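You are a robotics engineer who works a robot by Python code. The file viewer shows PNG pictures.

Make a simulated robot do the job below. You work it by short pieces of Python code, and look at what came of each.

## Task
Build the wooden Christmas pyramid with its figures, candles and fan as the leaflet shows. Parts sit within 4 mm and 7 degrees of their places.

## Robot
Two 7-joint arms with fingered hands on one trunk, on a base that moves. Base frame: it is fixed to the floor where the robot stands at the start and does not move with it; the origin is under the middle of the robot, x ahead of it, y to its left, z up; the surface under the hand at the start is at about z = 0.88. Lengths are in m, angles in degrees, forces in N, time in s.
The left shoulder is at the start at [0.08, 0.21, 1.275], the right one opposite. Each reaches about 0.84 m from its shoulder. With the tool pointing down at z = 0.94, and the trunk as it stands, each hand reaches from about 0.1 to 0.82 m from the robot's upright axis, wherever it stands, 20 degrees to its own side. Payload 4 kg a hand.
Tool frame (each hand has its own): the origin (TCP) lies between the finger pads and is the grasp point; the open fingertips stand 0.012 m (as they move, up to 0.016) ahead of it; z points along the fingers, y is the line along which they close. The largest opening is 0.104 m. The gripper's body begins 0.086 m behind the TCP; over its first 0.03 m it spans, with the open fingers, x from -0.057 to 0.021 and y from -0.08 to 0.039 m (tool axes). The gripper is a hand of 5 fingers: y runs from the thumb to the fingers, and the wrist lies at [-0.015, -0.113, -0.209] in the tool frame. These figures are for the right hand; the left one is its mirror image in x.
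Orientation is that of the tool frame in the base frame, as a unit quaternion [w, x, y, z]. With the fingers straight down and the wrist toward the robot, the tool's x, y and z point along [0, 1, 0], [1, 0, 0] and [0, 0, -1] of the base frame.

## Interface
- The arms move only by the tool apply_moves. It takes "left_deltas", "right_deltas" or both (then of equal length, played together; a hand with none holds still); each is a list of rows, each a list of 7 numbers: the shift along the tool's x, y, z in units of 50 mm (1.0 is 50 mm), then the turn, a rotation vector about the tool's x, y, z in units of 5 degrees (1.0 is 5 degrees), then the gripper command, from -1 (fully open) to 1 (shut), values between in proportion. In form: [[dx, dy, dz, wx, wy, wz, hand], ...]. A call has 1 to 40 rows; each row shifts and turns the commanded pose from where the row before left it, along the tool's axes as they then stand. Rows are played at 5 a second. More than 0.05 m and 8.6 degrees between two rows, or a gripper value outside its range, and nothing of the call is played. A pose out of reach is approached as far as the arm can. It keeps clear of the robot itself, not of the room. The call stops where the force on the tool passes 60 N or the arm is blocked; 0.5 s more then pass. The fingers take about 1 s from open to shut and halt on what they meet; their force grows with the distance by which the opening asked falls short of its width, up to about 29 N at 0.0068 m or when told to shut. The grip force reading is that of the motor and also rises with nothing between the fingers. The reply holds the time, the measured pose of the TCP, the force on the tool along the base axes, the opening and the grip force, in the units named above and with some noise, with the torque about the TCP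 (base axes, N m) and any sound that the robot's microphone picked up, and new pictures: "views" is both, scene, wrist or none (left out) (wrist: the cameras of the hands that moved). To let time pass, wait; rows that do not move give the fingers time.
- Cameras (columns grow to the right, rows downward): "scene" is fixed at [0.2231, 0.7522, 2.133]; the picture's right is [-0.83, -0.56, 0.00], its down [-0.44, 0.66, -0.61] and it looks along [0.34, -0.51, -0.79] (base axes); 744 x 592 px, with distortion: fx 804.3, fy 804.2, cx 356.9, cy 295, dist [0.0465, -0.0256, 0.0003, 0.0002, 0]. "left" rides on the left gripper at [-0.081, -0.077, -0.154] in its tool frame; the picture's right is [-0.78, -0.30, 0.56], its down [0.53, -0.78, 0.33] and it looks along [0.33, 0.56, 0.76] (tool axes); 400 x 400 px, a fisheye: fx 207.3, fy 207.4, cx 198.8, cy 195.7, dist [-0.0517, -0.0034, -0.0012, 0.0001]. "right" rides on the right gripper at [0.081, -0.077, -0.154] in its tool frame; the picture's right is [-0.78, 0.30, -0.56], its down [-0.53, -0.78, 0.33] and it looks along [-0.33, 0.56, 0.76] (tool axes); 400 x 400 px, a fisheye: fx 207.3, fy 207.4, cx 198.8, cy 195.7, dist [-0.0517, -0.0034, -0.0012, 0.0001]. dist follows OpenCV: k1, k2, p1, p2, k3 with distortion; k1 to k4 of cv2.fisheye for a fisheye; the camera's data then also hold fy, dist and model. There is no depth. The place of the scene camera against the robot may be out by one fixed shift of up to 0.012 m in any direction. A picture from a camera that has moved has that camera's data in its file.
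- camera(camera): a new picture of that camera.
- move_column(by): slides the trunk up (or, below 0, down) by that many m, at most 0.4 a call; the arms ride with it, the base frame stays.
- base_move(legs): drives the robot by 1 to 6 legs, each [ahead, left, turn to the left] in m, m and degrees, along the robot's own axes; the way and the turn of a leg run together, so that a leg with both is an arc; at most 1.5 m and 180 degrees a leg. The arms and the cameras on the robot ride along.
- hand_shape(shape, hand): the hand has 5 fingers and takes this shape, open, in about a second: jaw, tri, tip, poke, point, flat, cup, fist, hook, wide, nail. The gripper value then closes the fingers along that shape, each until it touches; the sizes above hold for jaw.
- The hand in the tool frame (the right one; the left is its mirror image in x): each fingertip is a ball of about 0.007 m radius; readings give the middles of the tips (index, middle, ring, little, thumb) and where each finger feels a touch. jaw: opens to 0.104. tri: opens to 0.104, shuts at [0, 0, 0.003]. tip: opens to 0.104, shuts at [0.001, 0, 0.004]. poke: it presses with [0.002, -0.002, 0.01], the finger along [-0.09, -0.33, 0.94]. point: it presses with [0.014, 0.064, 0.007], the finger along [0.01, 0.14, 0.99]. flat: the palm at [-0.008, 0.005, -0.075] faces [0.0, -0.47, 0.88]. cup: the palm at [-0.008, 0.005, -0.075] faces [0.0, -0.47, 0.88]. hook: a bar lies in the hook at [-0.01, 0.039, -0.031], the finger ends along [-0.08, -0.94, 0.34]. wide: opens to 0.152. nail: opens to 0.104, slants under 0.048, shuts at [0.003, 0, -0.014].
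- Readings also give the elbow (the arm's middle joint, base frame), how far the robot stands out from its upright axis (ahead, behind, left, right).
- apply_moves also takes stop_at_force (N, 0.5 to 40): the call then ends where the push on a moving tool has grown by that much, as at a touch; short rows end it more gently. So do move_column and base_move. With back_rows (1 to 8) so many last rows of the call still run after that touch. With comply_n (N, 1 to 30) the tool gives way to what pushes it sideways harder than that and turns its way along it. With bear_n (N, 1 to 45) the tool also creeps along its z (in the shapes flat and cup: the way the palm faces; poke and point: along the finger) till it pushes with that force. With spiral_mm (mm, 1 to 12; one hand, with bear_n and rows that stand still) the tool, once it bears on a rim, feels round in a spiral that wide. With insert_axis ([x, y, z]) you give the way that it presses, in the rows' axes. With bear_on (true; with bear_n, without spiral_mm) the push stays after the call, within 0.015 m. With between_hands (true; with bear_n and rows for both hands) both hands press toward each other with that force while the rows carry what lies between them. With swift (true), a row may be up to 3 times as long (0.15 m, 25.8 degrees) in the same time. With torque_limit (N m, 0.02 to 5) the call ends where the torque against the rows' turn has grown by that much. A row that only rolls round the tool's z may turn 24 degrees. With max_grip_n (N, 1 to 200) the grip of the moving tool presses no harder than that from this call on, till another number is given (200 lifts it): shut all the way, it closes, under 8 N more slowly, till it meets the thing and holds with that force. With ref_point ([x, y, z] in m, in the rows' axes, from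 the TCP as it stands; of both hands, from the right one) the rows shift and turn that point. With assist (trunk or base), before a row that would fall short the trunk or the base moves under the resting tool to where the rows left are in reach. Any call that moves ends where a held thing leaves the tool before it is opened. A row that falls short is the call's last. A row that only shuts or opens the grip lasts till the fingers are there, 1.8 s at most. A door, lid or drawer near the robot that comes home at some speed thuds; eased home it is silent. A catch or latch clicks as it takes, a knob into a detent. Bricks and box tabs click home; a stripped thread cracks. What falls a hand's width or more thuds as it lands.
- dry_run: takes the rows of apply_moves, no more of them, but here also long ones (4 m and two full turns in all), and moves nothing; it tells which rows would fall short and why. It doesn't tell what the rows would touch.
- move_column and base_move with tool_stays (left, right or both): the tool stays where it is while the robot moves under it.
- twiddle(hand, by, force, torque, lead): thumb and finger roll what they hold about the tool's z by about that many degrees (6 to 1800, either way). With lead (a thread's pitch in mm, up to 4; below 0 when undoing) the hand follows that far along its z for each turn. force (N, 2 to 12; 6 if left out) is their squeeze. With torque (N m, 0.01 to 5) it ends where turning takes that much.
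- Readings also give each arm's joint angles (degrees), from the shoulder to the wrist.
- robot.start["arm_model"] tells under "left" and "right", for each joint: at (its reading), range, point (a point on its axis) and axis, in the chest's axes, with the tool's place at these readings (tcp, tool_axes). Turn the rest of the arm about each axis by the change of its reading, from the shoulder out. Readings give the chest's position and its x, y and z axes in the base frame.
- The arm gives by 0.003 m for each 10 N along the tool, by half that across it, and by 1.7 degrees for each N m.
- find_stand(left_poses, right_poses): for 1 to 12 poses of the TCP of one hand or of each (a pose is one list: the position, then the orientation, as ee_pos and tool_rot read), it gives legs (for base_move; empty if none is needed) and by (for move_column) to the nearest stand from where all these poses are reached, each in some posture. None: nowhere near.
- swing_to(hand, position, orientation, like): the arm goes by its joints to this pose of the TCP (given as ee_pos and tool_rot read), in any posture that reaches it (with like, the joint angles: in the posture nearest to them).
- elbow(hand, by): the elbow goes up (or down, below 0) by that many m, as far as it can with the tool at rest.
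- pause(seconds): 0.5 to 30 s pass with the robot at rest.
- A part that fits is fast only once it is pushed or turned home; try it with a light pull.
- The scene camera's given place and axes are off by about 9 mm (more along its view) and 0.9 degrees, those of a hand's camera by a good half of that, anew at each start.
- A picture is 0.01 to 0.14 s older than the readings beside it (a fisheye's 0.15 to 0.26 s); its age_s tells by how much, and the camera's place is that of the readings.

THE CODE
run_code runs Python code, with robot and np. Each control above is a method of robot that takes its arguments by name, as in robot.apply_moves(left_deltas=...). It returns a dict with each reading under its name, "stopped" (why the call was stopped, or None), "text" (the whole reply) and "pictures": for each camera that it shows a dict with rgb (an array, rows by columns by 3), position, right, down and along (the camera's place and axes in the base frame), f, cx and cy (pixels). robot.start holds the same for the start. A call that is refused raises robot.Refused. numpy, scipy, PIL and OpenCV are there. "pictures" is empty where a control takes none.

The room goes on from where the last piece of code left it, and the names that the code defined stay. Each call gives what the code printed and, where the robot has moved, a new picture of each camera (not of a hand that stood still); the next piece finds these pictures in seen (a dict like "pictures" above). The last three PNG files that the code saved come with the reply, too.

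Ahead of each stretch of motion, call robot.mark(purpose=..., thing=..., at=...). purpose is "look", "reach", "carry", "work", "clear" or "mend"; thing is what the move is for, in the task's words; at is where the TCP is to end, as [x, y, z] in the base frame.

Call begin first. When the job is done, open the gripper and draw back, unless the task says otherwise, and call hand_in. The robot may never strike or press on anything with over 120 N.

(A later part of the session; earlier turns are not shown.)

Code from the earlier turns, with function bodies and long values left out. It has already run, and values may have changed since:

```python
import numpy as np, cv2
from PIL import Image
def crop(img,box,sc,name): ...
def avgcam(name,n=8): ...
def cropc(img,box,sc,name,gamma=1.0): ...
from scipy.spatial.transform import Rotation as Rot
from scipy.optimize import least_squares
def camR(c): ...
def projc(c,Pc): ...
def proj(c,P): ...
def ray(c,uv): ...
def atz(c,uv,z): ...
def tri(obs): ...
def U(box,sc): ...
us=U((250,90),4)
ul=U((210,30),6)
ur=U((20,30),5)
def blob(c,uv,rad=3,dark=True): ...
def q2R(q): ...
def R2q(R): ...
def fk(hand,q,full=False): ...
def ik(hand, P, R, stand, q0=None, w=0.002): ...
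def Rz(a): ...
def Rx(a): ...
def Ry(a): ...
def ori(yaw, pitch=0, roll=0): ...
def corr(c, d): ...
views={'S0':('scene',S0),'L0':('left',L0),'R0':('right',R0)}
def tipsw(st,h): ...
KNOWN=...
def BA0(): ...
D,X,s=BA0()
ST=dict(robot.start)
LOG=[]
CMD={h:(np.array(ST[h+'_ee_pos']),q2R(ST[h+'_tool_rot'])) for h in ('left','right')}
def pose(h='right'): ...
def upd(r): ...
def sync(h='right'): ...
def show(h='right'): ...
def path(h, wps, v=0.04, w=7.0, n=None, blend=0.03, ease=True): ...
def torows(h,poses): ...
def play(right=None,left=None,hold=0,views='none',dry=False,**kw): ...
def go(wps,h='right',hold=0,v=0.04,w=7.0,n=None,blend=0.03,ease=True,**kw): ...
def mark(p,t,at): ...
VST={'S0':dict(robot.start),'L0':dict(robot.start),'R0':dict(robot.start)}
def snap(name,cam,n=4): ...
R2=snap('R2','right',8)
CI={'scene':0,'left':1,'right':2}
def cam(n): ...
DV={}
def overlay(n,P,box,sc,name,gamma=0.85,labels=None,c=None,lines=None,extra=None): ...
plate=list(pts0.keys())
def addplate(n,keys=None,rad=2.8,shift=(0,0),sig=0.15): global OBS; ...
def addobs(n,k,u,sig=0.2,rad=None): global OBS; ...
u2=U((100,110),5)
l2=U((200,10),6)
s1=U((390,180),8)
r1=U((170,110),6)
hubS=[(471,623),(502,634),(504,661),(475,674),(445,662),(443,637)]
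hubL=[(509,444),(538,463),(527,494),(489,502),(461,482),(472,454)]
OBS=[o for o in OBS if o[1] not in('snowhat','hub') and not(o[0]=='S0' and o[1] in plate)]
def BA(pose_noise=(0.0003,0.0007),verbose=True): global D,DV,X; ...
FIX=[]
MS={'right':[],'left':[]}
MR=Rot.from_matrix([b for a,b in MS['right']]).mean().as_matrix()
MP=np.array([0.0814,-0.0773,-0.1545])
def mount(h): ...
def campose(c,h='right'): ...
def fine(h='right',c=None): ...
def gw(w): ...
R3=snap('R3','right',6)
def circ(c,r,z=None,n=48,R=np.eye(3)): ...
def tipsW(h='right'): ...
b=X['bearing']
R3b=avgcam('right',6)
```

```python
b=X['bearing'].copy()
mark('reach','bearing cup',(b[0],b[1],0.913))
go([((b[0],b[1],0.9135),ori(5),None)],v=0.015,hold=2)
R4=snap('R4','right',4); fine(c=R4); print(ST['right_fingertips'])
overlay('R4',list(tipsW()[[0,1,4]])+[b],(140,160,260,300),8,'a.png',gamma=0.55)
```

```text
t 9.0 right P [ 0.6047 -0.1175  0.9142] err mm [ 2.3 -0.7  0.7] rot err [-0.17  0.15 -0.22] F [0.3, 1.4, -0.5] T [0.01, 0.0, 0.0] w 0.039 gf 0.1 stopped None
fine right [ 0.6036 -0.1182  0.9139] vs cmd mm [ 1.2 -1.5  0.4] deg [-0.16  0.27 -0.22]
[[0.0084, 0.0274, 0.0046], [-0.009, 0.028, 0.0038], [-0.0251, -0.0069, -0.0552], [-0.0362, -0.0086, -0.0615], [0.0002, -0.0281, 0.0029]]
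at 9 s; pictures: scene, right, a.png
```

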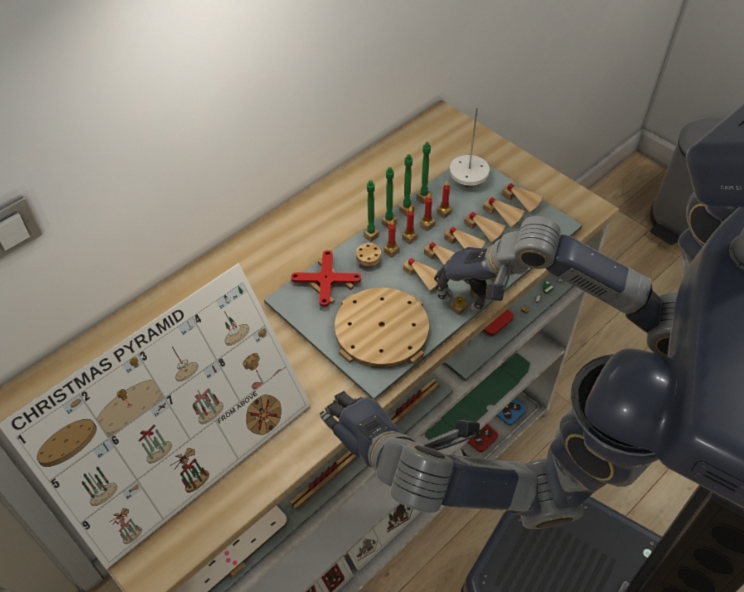

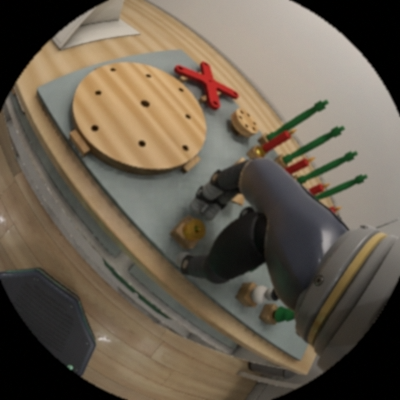

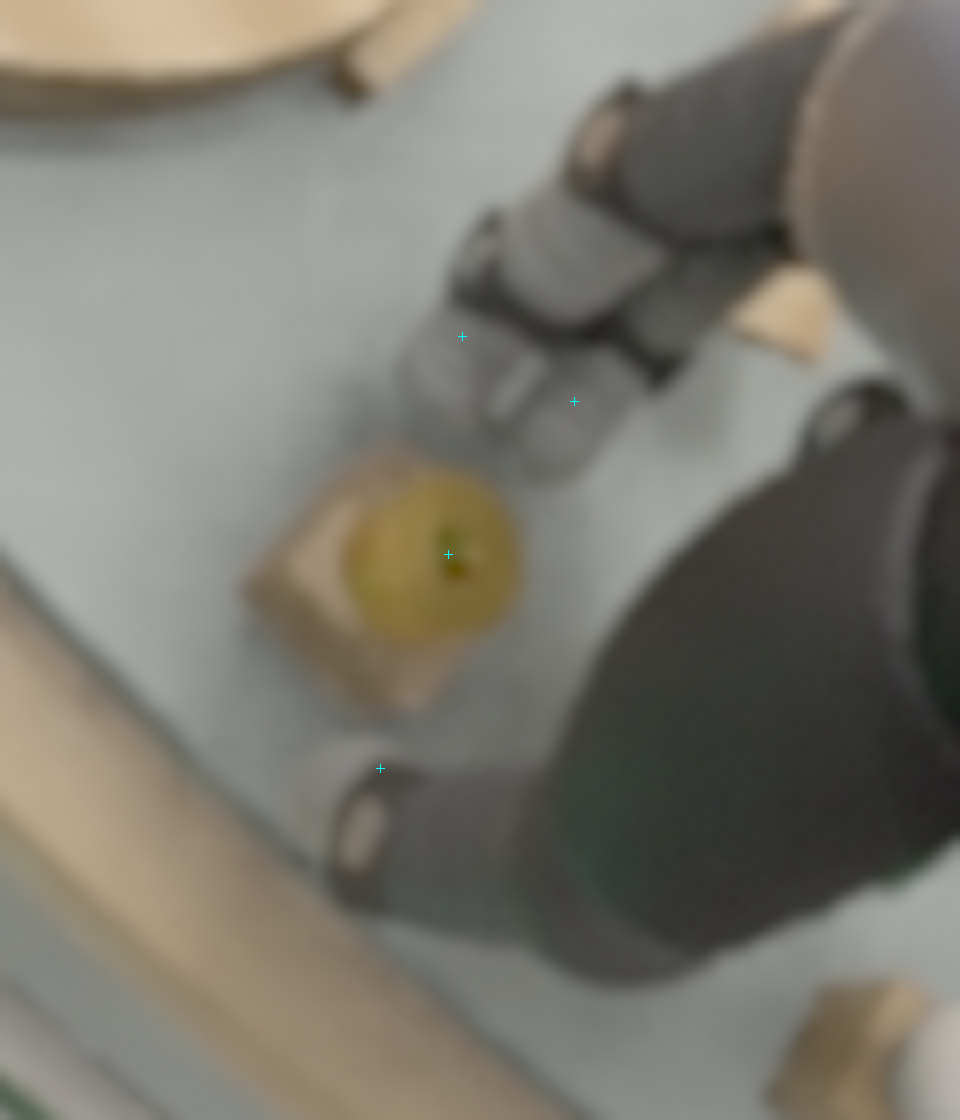

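```python
P,R=CMD['right']
r=play(right=[(np.array([b[0],b[1],0.9135]),R,1.0)],hold=5,max_grip_n=10); print(r['text'])
R5=snap('R5','right',4); fine(c=R5)
overlay('R5',list(tipsW()[[0,1,4]])+[b],(140,160,260,300),8,'a.png',gamma=0.55)
P,R=CMD['right']; print('bearing in tool',R.T@(b-P))
```

```text
t: 10.7
left_ee_pos: [0.5599, 0.2707, 1.0201]
left_tool_rot: [0.112, 0.836, 0.533, 0.068]
left_force: [-1.0, 0.4, -0.1]
left_mean force: [0.02, 0.35, -0.05]
left_ft_torque: [-0.01, 0.01, -0.02]
left_gripper_width: 0.1037
left_gripper_force: 0.0
left_shape: jaw
left_fingertips: [[-0.0068, 0.058, 0.0036], [0.0115, 0.0592, 0.0039], [0.0277, 0.0598, -0.0002], [0.043, 0.0573, -0.0188], [0.0, -0.0592, 0.0014]]
left_joint angles: [-13.3, 13.3, 57.5, 125.1, 38.9, -106.7, -49.9]
left_elbow: [0.2935, 0.1784, 0.9822]
right_ee_pos: [0.603, -0.1159, 0.9167]
right_tool_rot: [0.001, 0.678, 0.736, -0.002]
right_force: [2.2, -0.7, 4.5]
right_mean force: [1.75, -0.4, 1.59]
right_ft_torque: [0.01, -0.03, -0.06]
right_gripper_width: 0.0222
right_gripper_force: 5.8
right_shape: tri
right_fingertips: [[0.0093, 0.0186, 0.0029], [-0.0093, 0.0151, 0.0027], [-0.0246, -0.007, -0.0598], [-0.0357, -0.0077, -0.0665], [0.0022, -0.0124, 0.0019]]
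right_touch: [[0.0095, 0.0173, 0.0079], [-0.0062, 0.011, 0.009], -, -, [0.001, -0.0105, 0.0058]]
right_joint angles: [28.4, 5.1, -46.5, 112.8, -5.1, -80.3, 13.5]
right_elbow: [0.2434, -0.2289, 0.9753]
right joints allow a turn about the tool's z of: [60.0, -220.0]
trunk travel left (down, up): [-0.65, 0.19]
robot x, y, heading: [0.1611, 0.0014, 0.0]
stands out: [0.499, 0.27, 0.412, 0.297]
chest position: [0.1624, -0.0013, 1.2748]
chest axes: [[1.0, -0.0014, -0.0016], [0.0014, 1.0, -0.0002], [0.0016, 0.0002, 1.0]]
fine right [ 0.6035 -0.1176  0.9164] vs cmd mm [ 1.1 -0.9  2.9] deg [-0.07 -0.32 -0.01]
bearing in tool [ 0.001  -0.001   0.0046]
at 11 s; pictures: scene, right, a.png
```

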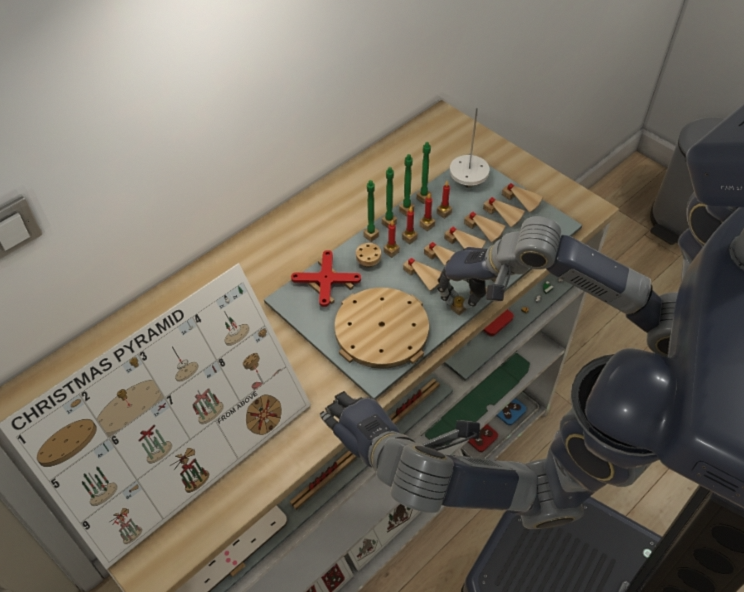

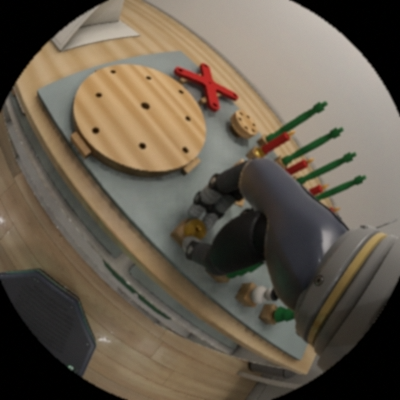

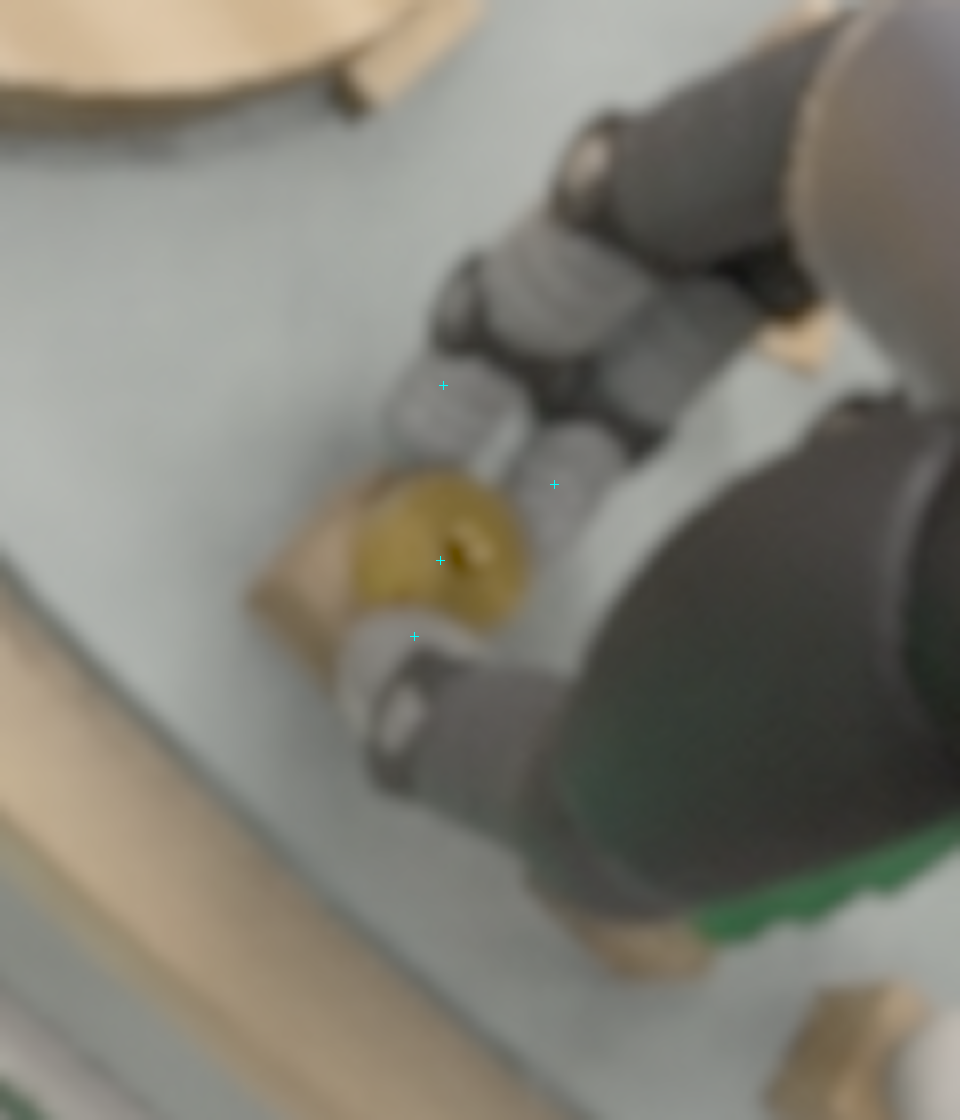

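```python
R5=snap('R5','right',4); fine(c=R5); print(R5['age_s'])
overlay('R5',list(tipsW()[[0,1,4]])+[b],(140,160,260,300),8,'a.png',gamma=0.55)
def sq(c,hw,z,ang=-12.6):
    return np.array([[c[0],c[1],z]])+np.array([[1,1,0],[1,-1,0],[-1,-1,0],[-1,1,0],[1,1,0]])@Rz(ang).T*hw
ims=[]
for n in ('R3','R4','L2','S1'):
    c=cam(n); u=proj(c,b-[0,0,0.012])[0].round().astype(int); s={'R3':24,'R4':24,'L2':12,'S1':14}[n]
    a=overlay(n,[b],(u[0]-s,u[1]-s,u[0]+s,u[1]+s),336//s,None,gamma=0.6,lines=[circ(b,0.01),sq(b,0.012,b[2]-0.008),sq(b,0.012,X['matNL'][2])]); ims.append(a)
Image.fromarray(np.vstack([np.hstack(ims[:2]),np.hstack(ims[2:])])).save('b.png')
```

```text
fine right [ 0.6035 -0.1176  0.9164] vs cmd mm [0. 0. 0.] deg [0. 0. 0.]
0.227
at 11 s; pictures: a.png, b.png
```

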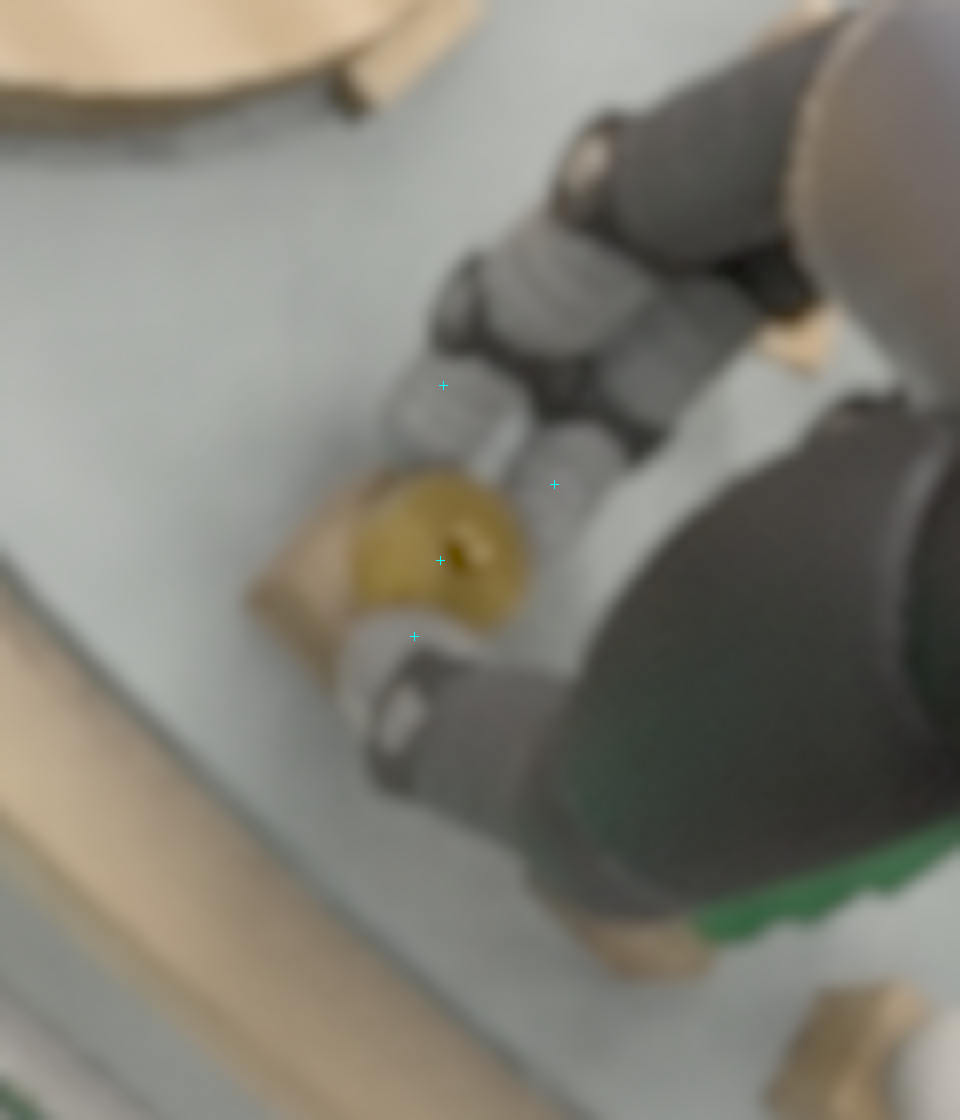

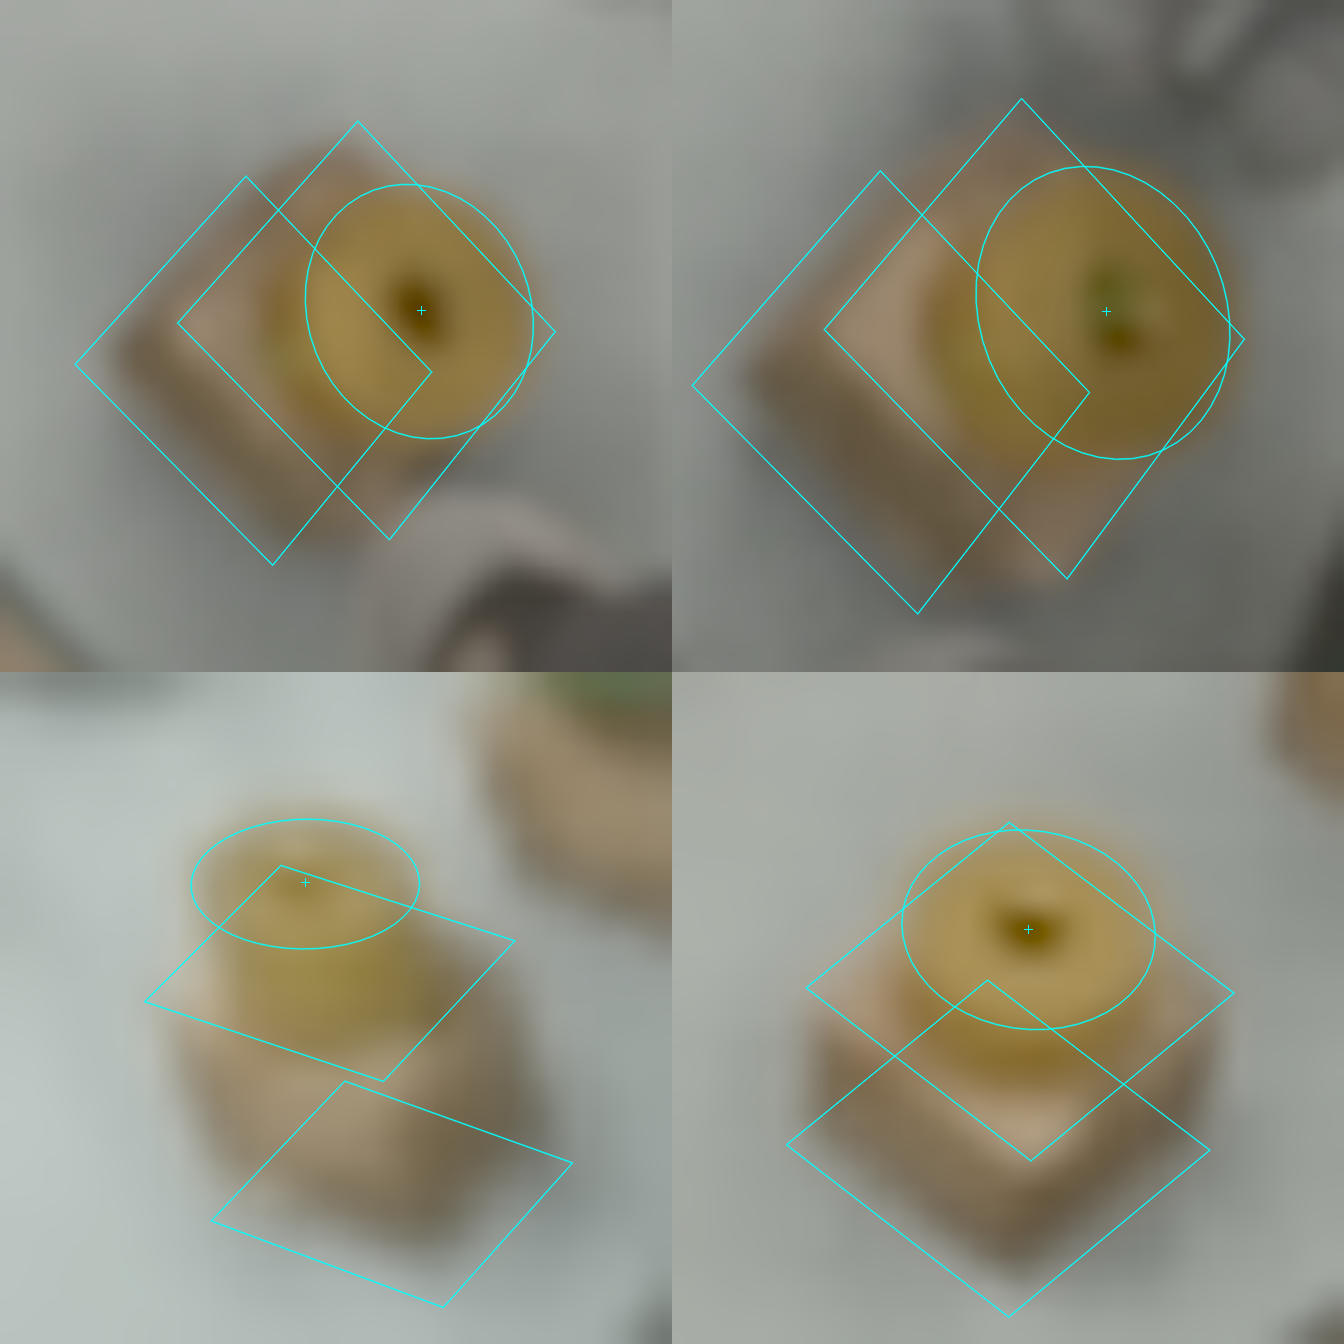

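```python
P,R=CMD['right']; PB_grasp=(P.copy(),R.copy())
bc=X['bc']
mark('carry','bearing cup',(bc[0],bc[1],0.917))
p1=[(P+[0,0,0.002],R,1),(P+[0,0,0.004],R,1),(P+[0,0,0.008],R,1),(P+[0,0,0.015],R,1),(P+[0,0,0.025],R,1)]
old=CMD['right']; CMD['right']=(p1[-1][0],R)
p2=path('right',[(P+[0,0,0.045],R),((bc[0],bc[1],0.96),ori(45)),((bc[0],bc[1],0.943),ori(45))],v=0.03,blend=0.015); CMD['right']=old
r=play(right=p1+p2,hold=4); show(); print(ST['right_fingertips'],ST.get('right_touch'))
R6=snap('R6','right',6); fine(c=R6); L6=snap('L6','left',6); S6=snap('S6','scene',6)
overlay('R6',list(tipsW()[[0,1,4]])+[X[k] for k in plate],(110,150,280,330),6,'a.png',gamma=0.7)
u=proj(cam('L6'),bc)[0].astype(int); overlay('L6',list(tipsW()[[0,1,4]])+[bc],(u[0]-40,u[1]-50,u[0]+40,u[1]+30),12,'b.png')
overlay('S6',list(tipsW()[[0,1,4]])+[bc],(340,270,430,360),10,'c.png')
```

```text
t 14.4 right P [0.699  0.0068 0.9415] err mm [-1.4  1.3 -1.5] rot err [ 0.66  0.1  -0.28] F [0.4, -0.9, -0.5] T [0.04, -0.04, 0.02] w 0.0154 gf 10.4 stopped None
[[0.0092, 0.0157, 0.0029], [-0.0088, 0.0138, 0.0034], [-0.0254, -0.0037, -0.0657], [-0.0369, -0.0059, -0.0707], [0.0026, -0.0109, 0.0013]] [[0.0064, 0.0126, 0.003], [-0.0053, 0.0086, 0.0028], None, None, [0.0019, -0.0065, 0.0024]]
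fine right [0.699  0.0053 0.9414] vs cmd mm [-1.4 -0.2 -1.6] deg [ 0.55 -0.   -0.22]
at 14 s; pictures: scene, right, a.png, b.png, c.png
```

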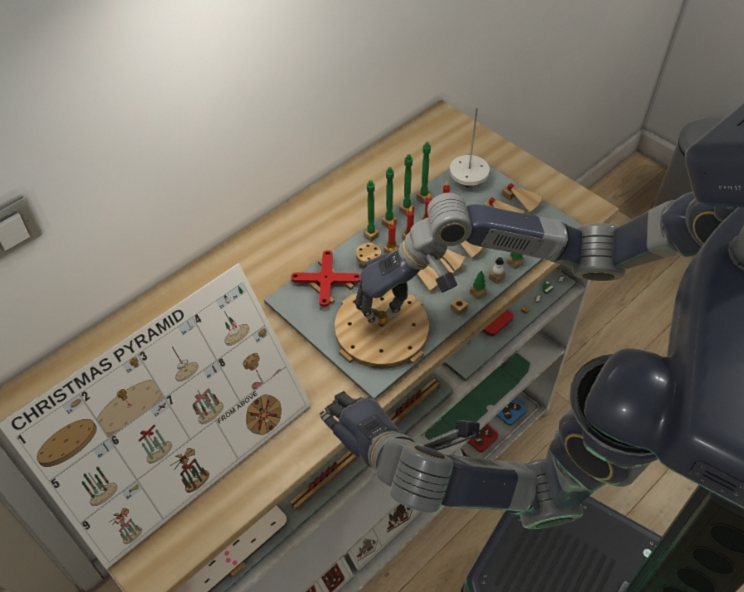

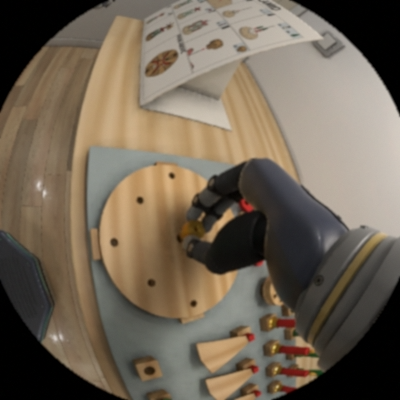

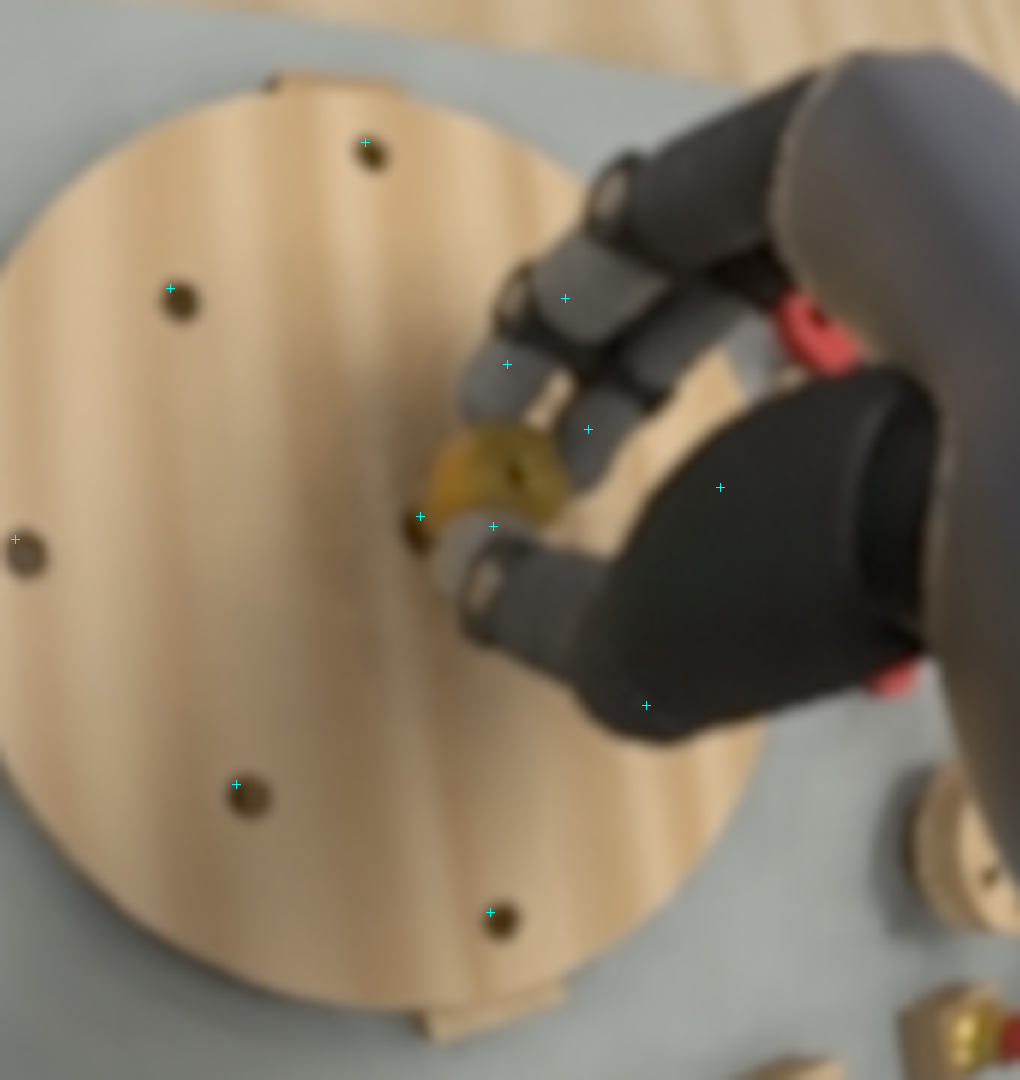

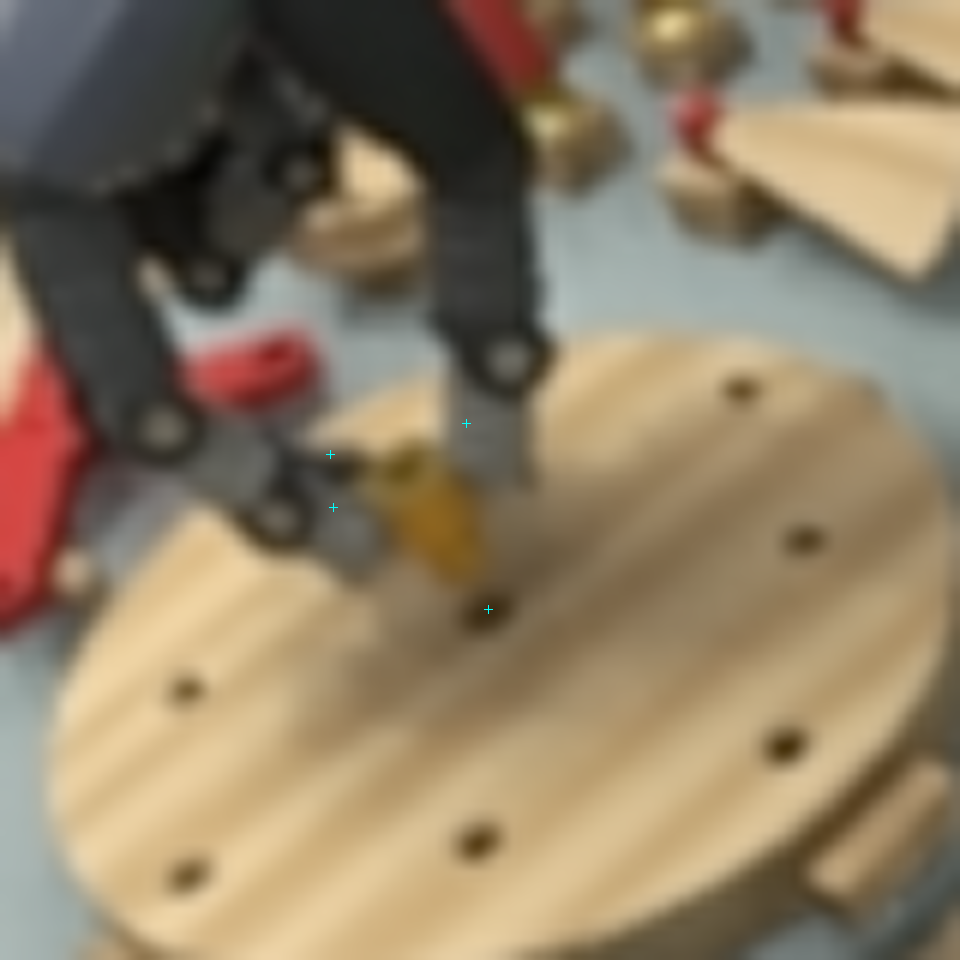

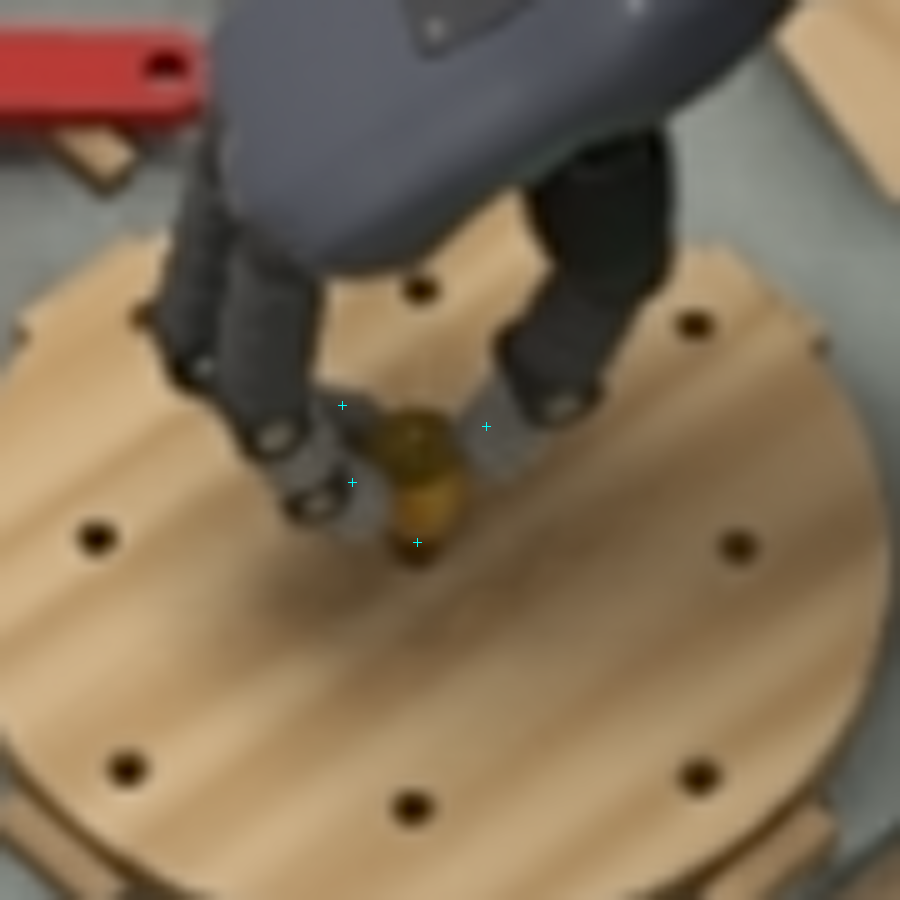

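```python
addplate('R6',keys=['c_left','p_nl','c_near','p_nr','c_right'],rad=4.6,shift=(1.5,2.2),sig=0.12)
addplate('R4',rad=4.0)
for i in range(6): 
    p=proj(cam('R4'),X['h%d'%i])[0]; print((addobs('R4','h%d'%i,p,0.3,2.2)-p).round(1),end='')
addplate('L6',keys=['c_left','p_nl','c_near','p_nr','c_right','p_fl'],rad=2.8)
BA(); print(X['bearing'],X['bc'])
print()
BA(pose_noise=(0.001,0.003)); print(X['bearing'],X['bc'])
for n in views:
    if views[n][0]=='right': print(n,VST[n]['right_joint angles'],VST[n]['chest position'],VST[n]['chest axes'][0])
```

```text
c_left [1.1 2.1]; p_nl [1.7 2.4]; c_near [1.9 2.5]; p_nr [1.9 2.2]; c_right [1.6 1.6]; 
bc [0.8 0.5]; c_far [0.6 0.5]; p_fl [0.7 0.4]; c_left [0.9 0.4]; p_nl [1.1 0.4]; c_near [1.1 0.3]; p_nr [1.1 0.3]; c_right [0.7 0.3]; p_fr [0.5 0.4]; 
[0.2 0.6][0.3 0.2][0.1 0.4][0.  0.5][0.4 0.4][0.1 0.4]c_left [-0.1  0.1]; p_nl [-0.2  0. ]; c_near [-0.3  0. ]; p_nr [-0.2  0.2]; c_right [-0.2  0.7]; p_fl [-0.   0.2]; 
L0 31 rms px 0.08 dv [ 0.5 -0.  -0.1  0.   1.3  0.2]
L1 4 rms px 0.06 dv [-0.1  0.   0.  -0.1 -0.2 -0.1]
L2 12 rms px 0.08 dv [-0.3  0.   0.3 -0.3 -0.9  0.1]
L6 6 rms px 0.15 dv [ 0.  -0.  -0.1  0.4  0.2 -0.2]
R0 28 rms px 0.15 dv [-0.  -0.  -0.3  0.4 -0.4 -0.1]
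R1 7 rms px 0.18 dv [ 0.2  0.4  0.  -1.3  0.7  0.2]
R2 24 rms px 0.13 dv [ 0.   0.1  0.8 -0.2 -0.1 -0.3]
R3 16 rms px 0.08 dv [ 0.4  0.   0.2 -0.2  0.2  0. ]
R4 15 rms px 0.09 dv [-0.1  0.  -0.6  0.4 -0.1 -0.1]
R6 5 rms px 0.06 dv [-0.5 -1.1 -0.   0.5 -0.3  0.4]
S0 16 rms px  dv 
S1 22 rms px 0.09 dv 
cost 74.21769911530848 488
D [[ -7.4   4.    3.1   6.8 -10.5  12.5]
 [  3.9  -0.3   5.6  -2.4   9.1  -0.7]
 [  1.3   4.5  -1.8   0.3  -2.2   9.1]]
sd [[4.  3.5 3.3 2.4 2.7 1.7]
 [1.6 1.1 1.5 1.9 2.4 1.8]
 [1.  0.9 1.4 1.5 1.2 1.4]]
bc sd [0.6185 0.8001 1.6589]
[ 0.6034 -0.1173  0.9117] [0.7016 0.0045 0.9021]

L0 31 rms px 0.08 dv [ 0.6 -0.2  0.2 -1.4  1.5 -0.2]
L1 4 rms px 0.05 dv [-0.  -0.   0.  -0.1  0.1 -0.1]
L2 12 rms px 0.07 dv [-0.2 -0.4  0.6 -0.6 -0.5  1. ]
L6 6 rms px 0.11 dv [-0.   0.6 -0.5  1.1  0.9 -1.6]
R0 28 rms px 0.14 dv [ 0.2  0.1 -0.4  0.6 -1.2  0.3]
R1 7 rms px 0.13 dv [ 0.2  0.5  0.  -2.2  2.1  0.9]
R2 24 rms px 0.13 dv [ 0.2  0.1  1.8 -0.1 -0.4 -0.5]
R3 16 rms px 0.08 dv [ 0.4  0.1 -0.1 -0.3 -1.1  0.1]
R4 15 rms px 0.08 dv [-0.3  0.3 -1.1  0.9 -0.4 -0. ]
R6 5 rms px 0.05 dv [-0.6 -0.9 -0.1  1.6  0.2  1.1]
S0 16 rms px  dv 
S1 22 rms px 0.09 dv 
cost 51.28770346312137 488
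D [[ -4.7   3.2   3.7   6.4 -12.8  10.5]
 [  2.6  -0.7   4.3  -3.    7.1  -2.3]
 [  2.    2.8  -3.1   2.   -2.7   6.7]]
sd [[4.3 3.9 4.4 2.7 3.1 2.5]
 [1.9 1.4 1.9 2.7 3.  2.7]
 [1.3 1.5 1.8 2.3 2.2 2.5]]
bc sd [1.3143 1.4081 2.196 ]
[ 0.6039 -0.1158  0.9142] [0.7014 0.006  0.9046]
R0 [37.9, 46.5, -11.7, 106.9, 27.2, -115.0, -7.1] [0.0031, -0.0006, 1.2746] [1.0, 0.0, -0.0028]
R1 [29.9, 38.2, -35.2, 117.2, 43.0, -107.2, -5.7] [0.0031, 0.0019, 1.275] [1.0, 0.0, -0.002]
R2 [30.0, 38.2, -35.1, 117.3, 43.1, -107.3, -5.8] [0.1621, -0.0016, 1.2748] [1.0, -0.0014, -0.0013]
R3 [27.0, 10.6, -46.9, 116.0, -2.2, -87.7, 15.9] [0.1626, -0.0013, 1.2747] [1.0, -0.0014, -0.0017]
R4 [28.7, 5.1, -46.3, 112.5, -4.7, -80.1, 13.1] [0.1625, -0.0012, 1.2747] [1.0, -0.0014, -0.0017]
R5 [28.4, 5.1, -46.5, 112.8, -5.1, -80.3, 13.5] [0.1624, -0.0013, 1.2748] [1.0, -0.0014, -0.0016]
R6 [11.9, 39.2, -45.9, 82.5, 33.9, -72.5, -7.4] [0.1626, 0.0006, 1.2757] [1.0, -0.0014, -0.0023]
at 14 s; pictures: none, as the robot has not moved
```

```python
for n,(h,c) in views.items():
    if h=='scene': continue
    P,R=campose(c,h); st_=VST[n]; Pr=np.array(st_[h+'_ee_pos']); Rr=q2R(st_[h+'_tool_rot'])
    pf,rf=fk(h,st_[h+'_joint angles']); Rc=np.array(st_['chest axes']).T; pf=Rc@pf+st_['chest position']; rf=Rc@rf
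    print(n,'cam-read',((P-Pr)*1000).round(1),(Rot.from_matrix(R@Rr.T).as_rotvec()*1000).round(1),' fk-read',((pf-Pr)*1000).round(1),(Rot.from_matrix(rf@Rr.T).as_rotvec()*1000).round(1),' fk-cam',((pf-P)*1000).round(1))
print([l['left_ee_pos'] for l in LOG])
```

```text
L0 cam-read [ 1.4 -0.6  0.9] [ 0.7  0.1 -0.1]  fk-read [-2.9  1.3  0.7] [-2.  -2.7 -0.6]  fk-cam [-4.2  1.9 -0.2]
R0 cam-read [-0.7 -1.1  0.4] [ 1.9 -0.1  1.1]  fk-read [-4.   1.9  1.8] [ 1.3 -2.4 -1. ]  fk-cam [-3.3  3.   1.5]
R1 cam-read [-0.6  0.6  0. ] [-1.8  0.9  0.5]  fk-read [-3.   3.4  0.9] [-1.7 -2.  -0.7]  fk-cam [-2.4  2.8  0.8]
L1 cam-read [-0.7  0.   0.4] [-0.   1.2 -0.5]  fk-read [-2.5  3.1  0.3] [-2.   0.6  0.2]  fk-cam [-1.8  3.1 -0.1]
R2 cam-read [-0.   0.1  0.4] [ 1.6 -2.5  0.3]  fk-read [-2.8  0.4  0.7] [ 0.1 -4.5  0.1]  fk-cam [-2.8  0.3  0.3]
L2 cam-read [-1.  -1.4  0.3] [0.  0.  2.4]  fk-read [-3.  -1.4  1.2] [-0.9 -4.   1. ]  fk-cam [-2.   0.   0.9]
R3 cam-read [-0.3  0.8  0.9] [-0.9 -1.9 -0.7]  fk-read [-3.2  0.3  1.4] [-1.4 -3.  -1.7]  fk-cam [-3.  -0.5  0.5]
R4 cam-read [-1.1 -0.7 -0.3] [ 0.1  2.1 -0. ]  fk-read [-4.  -0.6  1. ] [ 0.1 -1.8 -0.1]  fk-cam [-2.8  0.1  1.3]
R5 cam-read [ 0.5 -1.7 -0.3] [ 0.1 -2.   1.3]  fk-read [-3.  -0.6  0.3] [ 0.2 -3.7  1.3]  fk-cam [-3.6  1.1  0.6]
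R6 cam-read [ 0.  -1.5 -0.1] [-2.  -1.8  1.1]  fk-read [-2.9  0.3  1.9] [-3.8 -3.2 -0.3]  fk-cam [-2.9  1.8  2. ]
L6 cam-read [-0.6 -0.8  0.3] [0.6 0.4 2. ]  fk-read [-2.8  0.8  2.3] [-0.9 -3.7  2.1]  fk-cam [-2.2  1.6  2.1]
[[0.3997, 0.2704, 1.0207], [0.5636, 0.2703, 1.0211], [0.5597, 0.2706, 1.0205], [0.5601, 0.2707, 1.0202], [0.5601, 0.2707, 1.0201], [0.5599, 0.2707, 1.0201], [0.5601, 0.2708, 1.0201]]
at 14 s; pictures: none, as the robot has not moved
```

```python
RAW={n:dict(c) for n,(h,c) in views.items()}
def setsrc(a,ar):
    for n,(h,c) in views.items():
        if h=='scene': continue
        if n not in RAW: RAW[n]=dict(c)
        P,R=campose(RAW[n],h); st_=VST[n]; Pr=np.array(st_[h+'_ee_pos']); Rr=q2R(st_[h+'_tool_rot'])
        Pm=P+a*(Pr-P); Rm=Rot.from_rotvec(ar*Rot.from_matrix(Rr@R.T).as_rotvec()).as_matrix()@R
        mp,mr=mount(h); c['position']=Pm+Rm@mp; c['right'],c['down'],c['along']=(Rm@mr).T
import io,contextlib
for a,ar in ((0,0),(1,0),(1,1),(0.5,0.5),(0.5,0),(0,1)):
    setsrc(a,ar); f=io.StringIO()
    with contextlib.redirect_stdout(f): BA()
    t=f.getvalue(); print(a,ar,[l for l in t.split('\n') if l.startswith('cost')],(D[1:]*1000).round(1).ravel(),X['bearing'],X['bc'])
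```

```text
0 0 ['cost 74.21769911530953 488'] [ 3.9 -0.3  5.6 -2.4  9.1 -0.7  1.3  4.5 -1.8  0.3 -2.2  9.1] [ 0.6034 -0.1173  0.9117] [0.7016 0.0045 0.9021]
1 0 ['cost 68.79778177601695 488'] [ 4.6 -2.6  4.1 -2.7  7.7 -1.1  2.3  5.  -3.1  1.6 -2.   9.1] [ 0.6035 -0.1176  0.9134] [0.7014 0.004  0.904 ]
1 1 ['cost 70.30843738737934 488'] [ 4.6 -2.6  4.5 -3.9  8.6 -0.6  2.2  5.4 -2.9  1.8 -3.2  9.3] [ 0.603  -0.1176  0.9131] [0.7009 0.004  0.9035]
0.5 0.5 ['cost 67.65225511153415 488'] [ 4.5 -1.5  5.3 -3.1  8.9 -0.7  1.7  4.9 -2.1  1.  -2.6  9.2] [ 0.6033 -0.1176  0.9122] [0.7013 0.0041 0.9026]
0.5 0 ['cost 67.85922523170979 488'] [ 4.4 -1.5  5.1 -2.5  8.5 -0.9  1.7  4.7 -2.3  0.8 -2.1  9.1] [ 0.6035 -0.1175  0.9124] [0.7015 0.0042 0.9029]
0 1 ['cost 77.52991073238961 488'] [ 4.2 -0.6  6.3 -3.4 10.1 -0.3  1.3  5.1 -1.3  0.5 -3.1  9.4] [ 0.6032 -0.1177  0.9112] [0.7014 0.0041 0.9014]
at 14 s; pictures: none, as the robot has not moved
```

```python
def readpose(n):
    h=views[n][0]; return campose(views[n][1],h)
setsrc(0.5,0.4)
def snap(name,cam_,n=4):
    c=avgcam(cam_,n); views[name]=(cam_,c); VST[name]=dict(ST); RAW[name]=dict(c); DV.pop(name,None)
    if cam_!='scene':
        h=cam_; P,R=campose(c,h); Pr,Rr=pose(h)
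        Pm=P+0.5*(Pr-P); Rm=Rot.from_rotvec(0.4*Rot.from_matrix(Rr@R.T).as_rotvec()).as_matrix()@R
        mp,mr=mount(h); c['position']=Pm+Rm@mp; c['right'],c['down'],c['along']=(Rm@mr).T
    return c
addplate('S6',keys=['c_left','p_nl','c_near','p_nr','c_right','p_fl','p_fr'],rad=3.2)
P6,Rr6=readpose('R6'); Bt=P6+Rr6@np.array([0.0018,0.0036,0.0])
uB={'R6':blob(R6,U((110,150),6)(515,472),3.0),'S6':U((340,270),10)(413,443)}
u=proj(corr(L6,D[1]),bc)[0].astype(int); print(u)
uB['L6']=np.array([u[0]-40,u[1]-50])+ (np.array([403,468])+.5)/12-.5
for n,u_ in uB.items(): addobs(n,'Bheld',u_,0.3)
FIX=[('Bheld',0,Bt[0],0.001),('Bheld',1,Bt[1],0.001),('Bheld',2,Bt[2],0.0015),('bearing',2,0.9168,0.0008)]
BA(pose_noise=(0.0006,0.001)); print(Bt,X['Bheld'],X['bearing'],X['bc'])
print(tri([(cam(n),u_) for n,u_ in uB.items()]))
Bh=X['Bheld']
def tiles(ns,P,half,lines=None,pts=None,name='a.png',gamma=0.65,size=660,cols=None):
    ims=[]
    for n in ns:
        c=cam(n); u=proj(c,P)[0].round().astype(int); s=int(max(6,round(half*c['f']/np.linalg.norm(c['position']-P))))
        H_,W_=c['f32'].shape[:2]; u=np.clip(u,[s,s],[W_-s,H_-s])
        a=overlay(n,pts if pts is not None else [],(u[0]-s,u[1]-s,u[0]+s,u[1]+s),size/(2*s),None,gamma=gamma,lines=lines)
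        a=cv2.resize(a,(size,size)); cv2.putText(a,'%s (%d,%d) x%.2f'%(n,u[0]-s,u[1]-s,size/(2*s)),(5,20),0,0.6,(255,255,255),1); ims.append(a)
        TILE[n]=U((u[0]-s,u[1]-s),size/(2*s))
    Image.fromarray(np.hstack(ims)).save(name)
TILE={}
tiles(['R6','L6','S6'],Bh-[0,0,0.012],0.03,lines=[circ(Bh,0.01),circ(Bh-[0,0,0.01],0.01),circ(Bh-[0,0,0.022],0.005),circ(X['bc'],0.005)])
tiles(['R6','L6','S6'],Bh-[0,0,0.012],0.03,name='b.png')
```

```text
c_left [0.1 0.2]; p_nl [-0.1 -0.1]; c_near [-0.  -0.1]; p_nr [-0.1 -0.1]; c_right [-0.  0.]; p_fl [-0. -0.]; p_fr [-0.8 -1.7]; 
[283 117]
L0 31 rms px 0.08 dv [ 0.4 -0.  -0.1 -0.2  0.6  0.2]
L1 4 rms px 0.05 dv [-0.1  0.1  0.  -0.1 -0.1 -0. ]
L2 12 rms px 0.07 dv [-0.3 -0.2  0.5 -0.1 -0.4  0.1]
L6 7 rms px 0.14 dv [-0.   0.  -0.3  0.3  0.2 -0.3]
R0 28 rms px 0.15 dv [ 0.  -0.  -0.5  0.4 -0.4  0.1]
R1 7 rms px 0.15 dv [ 0.4  0.8  0.2 -1.1  0.6  0.2]
R2 24 rms px 0.13 dv [ 0.2 -0.2  1.7  0.3  0.2 -0.2]
R3 16 rms px 0.08 dv [ 0.1 -0.3 -0.3  0.1 -0.1  0.2]
R4 15 rms px 0.09 dv [-0.4  0.6 -0.8 -0.  -0.2 -0.2]
R6 6 rms px 0.14 dv [-0.3 -0.7  0.2  0.4 -0.1  0.2]
S0 16 rms px  dv 
S1 22 rms px 0.1 dv 
S6 8 rms px 0.47 dv 
cost 83.37561115791499 512
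D [[ -5.3   3.4   2.1   7.5 -12.4  11.1]
 [  1.6  -2.2   2.9  -3.4   7.6  -2.5]
 [  3.3   2.3  -5.1   2.   -2.7   7. ]]
sd [[3.8 3.5 3.4 2.3 2.6 1.9]
 [1.3 1.1 1.2 2.1 2.4 2. ]
 [0.8 0.8 0.9 1.6 1.5 1.7]]
bc sd [0.7292 0.7665 0.8275]
[0.7003 0.0099 0.9415] [0.6997 0.0092 0.9409] [ 0.6038 -0.1159  0.9164] [0.7016 0.0059 0.9067]
(array([0.7001, 0.0089, 0.941 ]), [array([ 0.9, -0. ]), array([0.3, 0.3]), array([-0. ,  0.1])])
at 14 s; pictures: a.png, b.png
```

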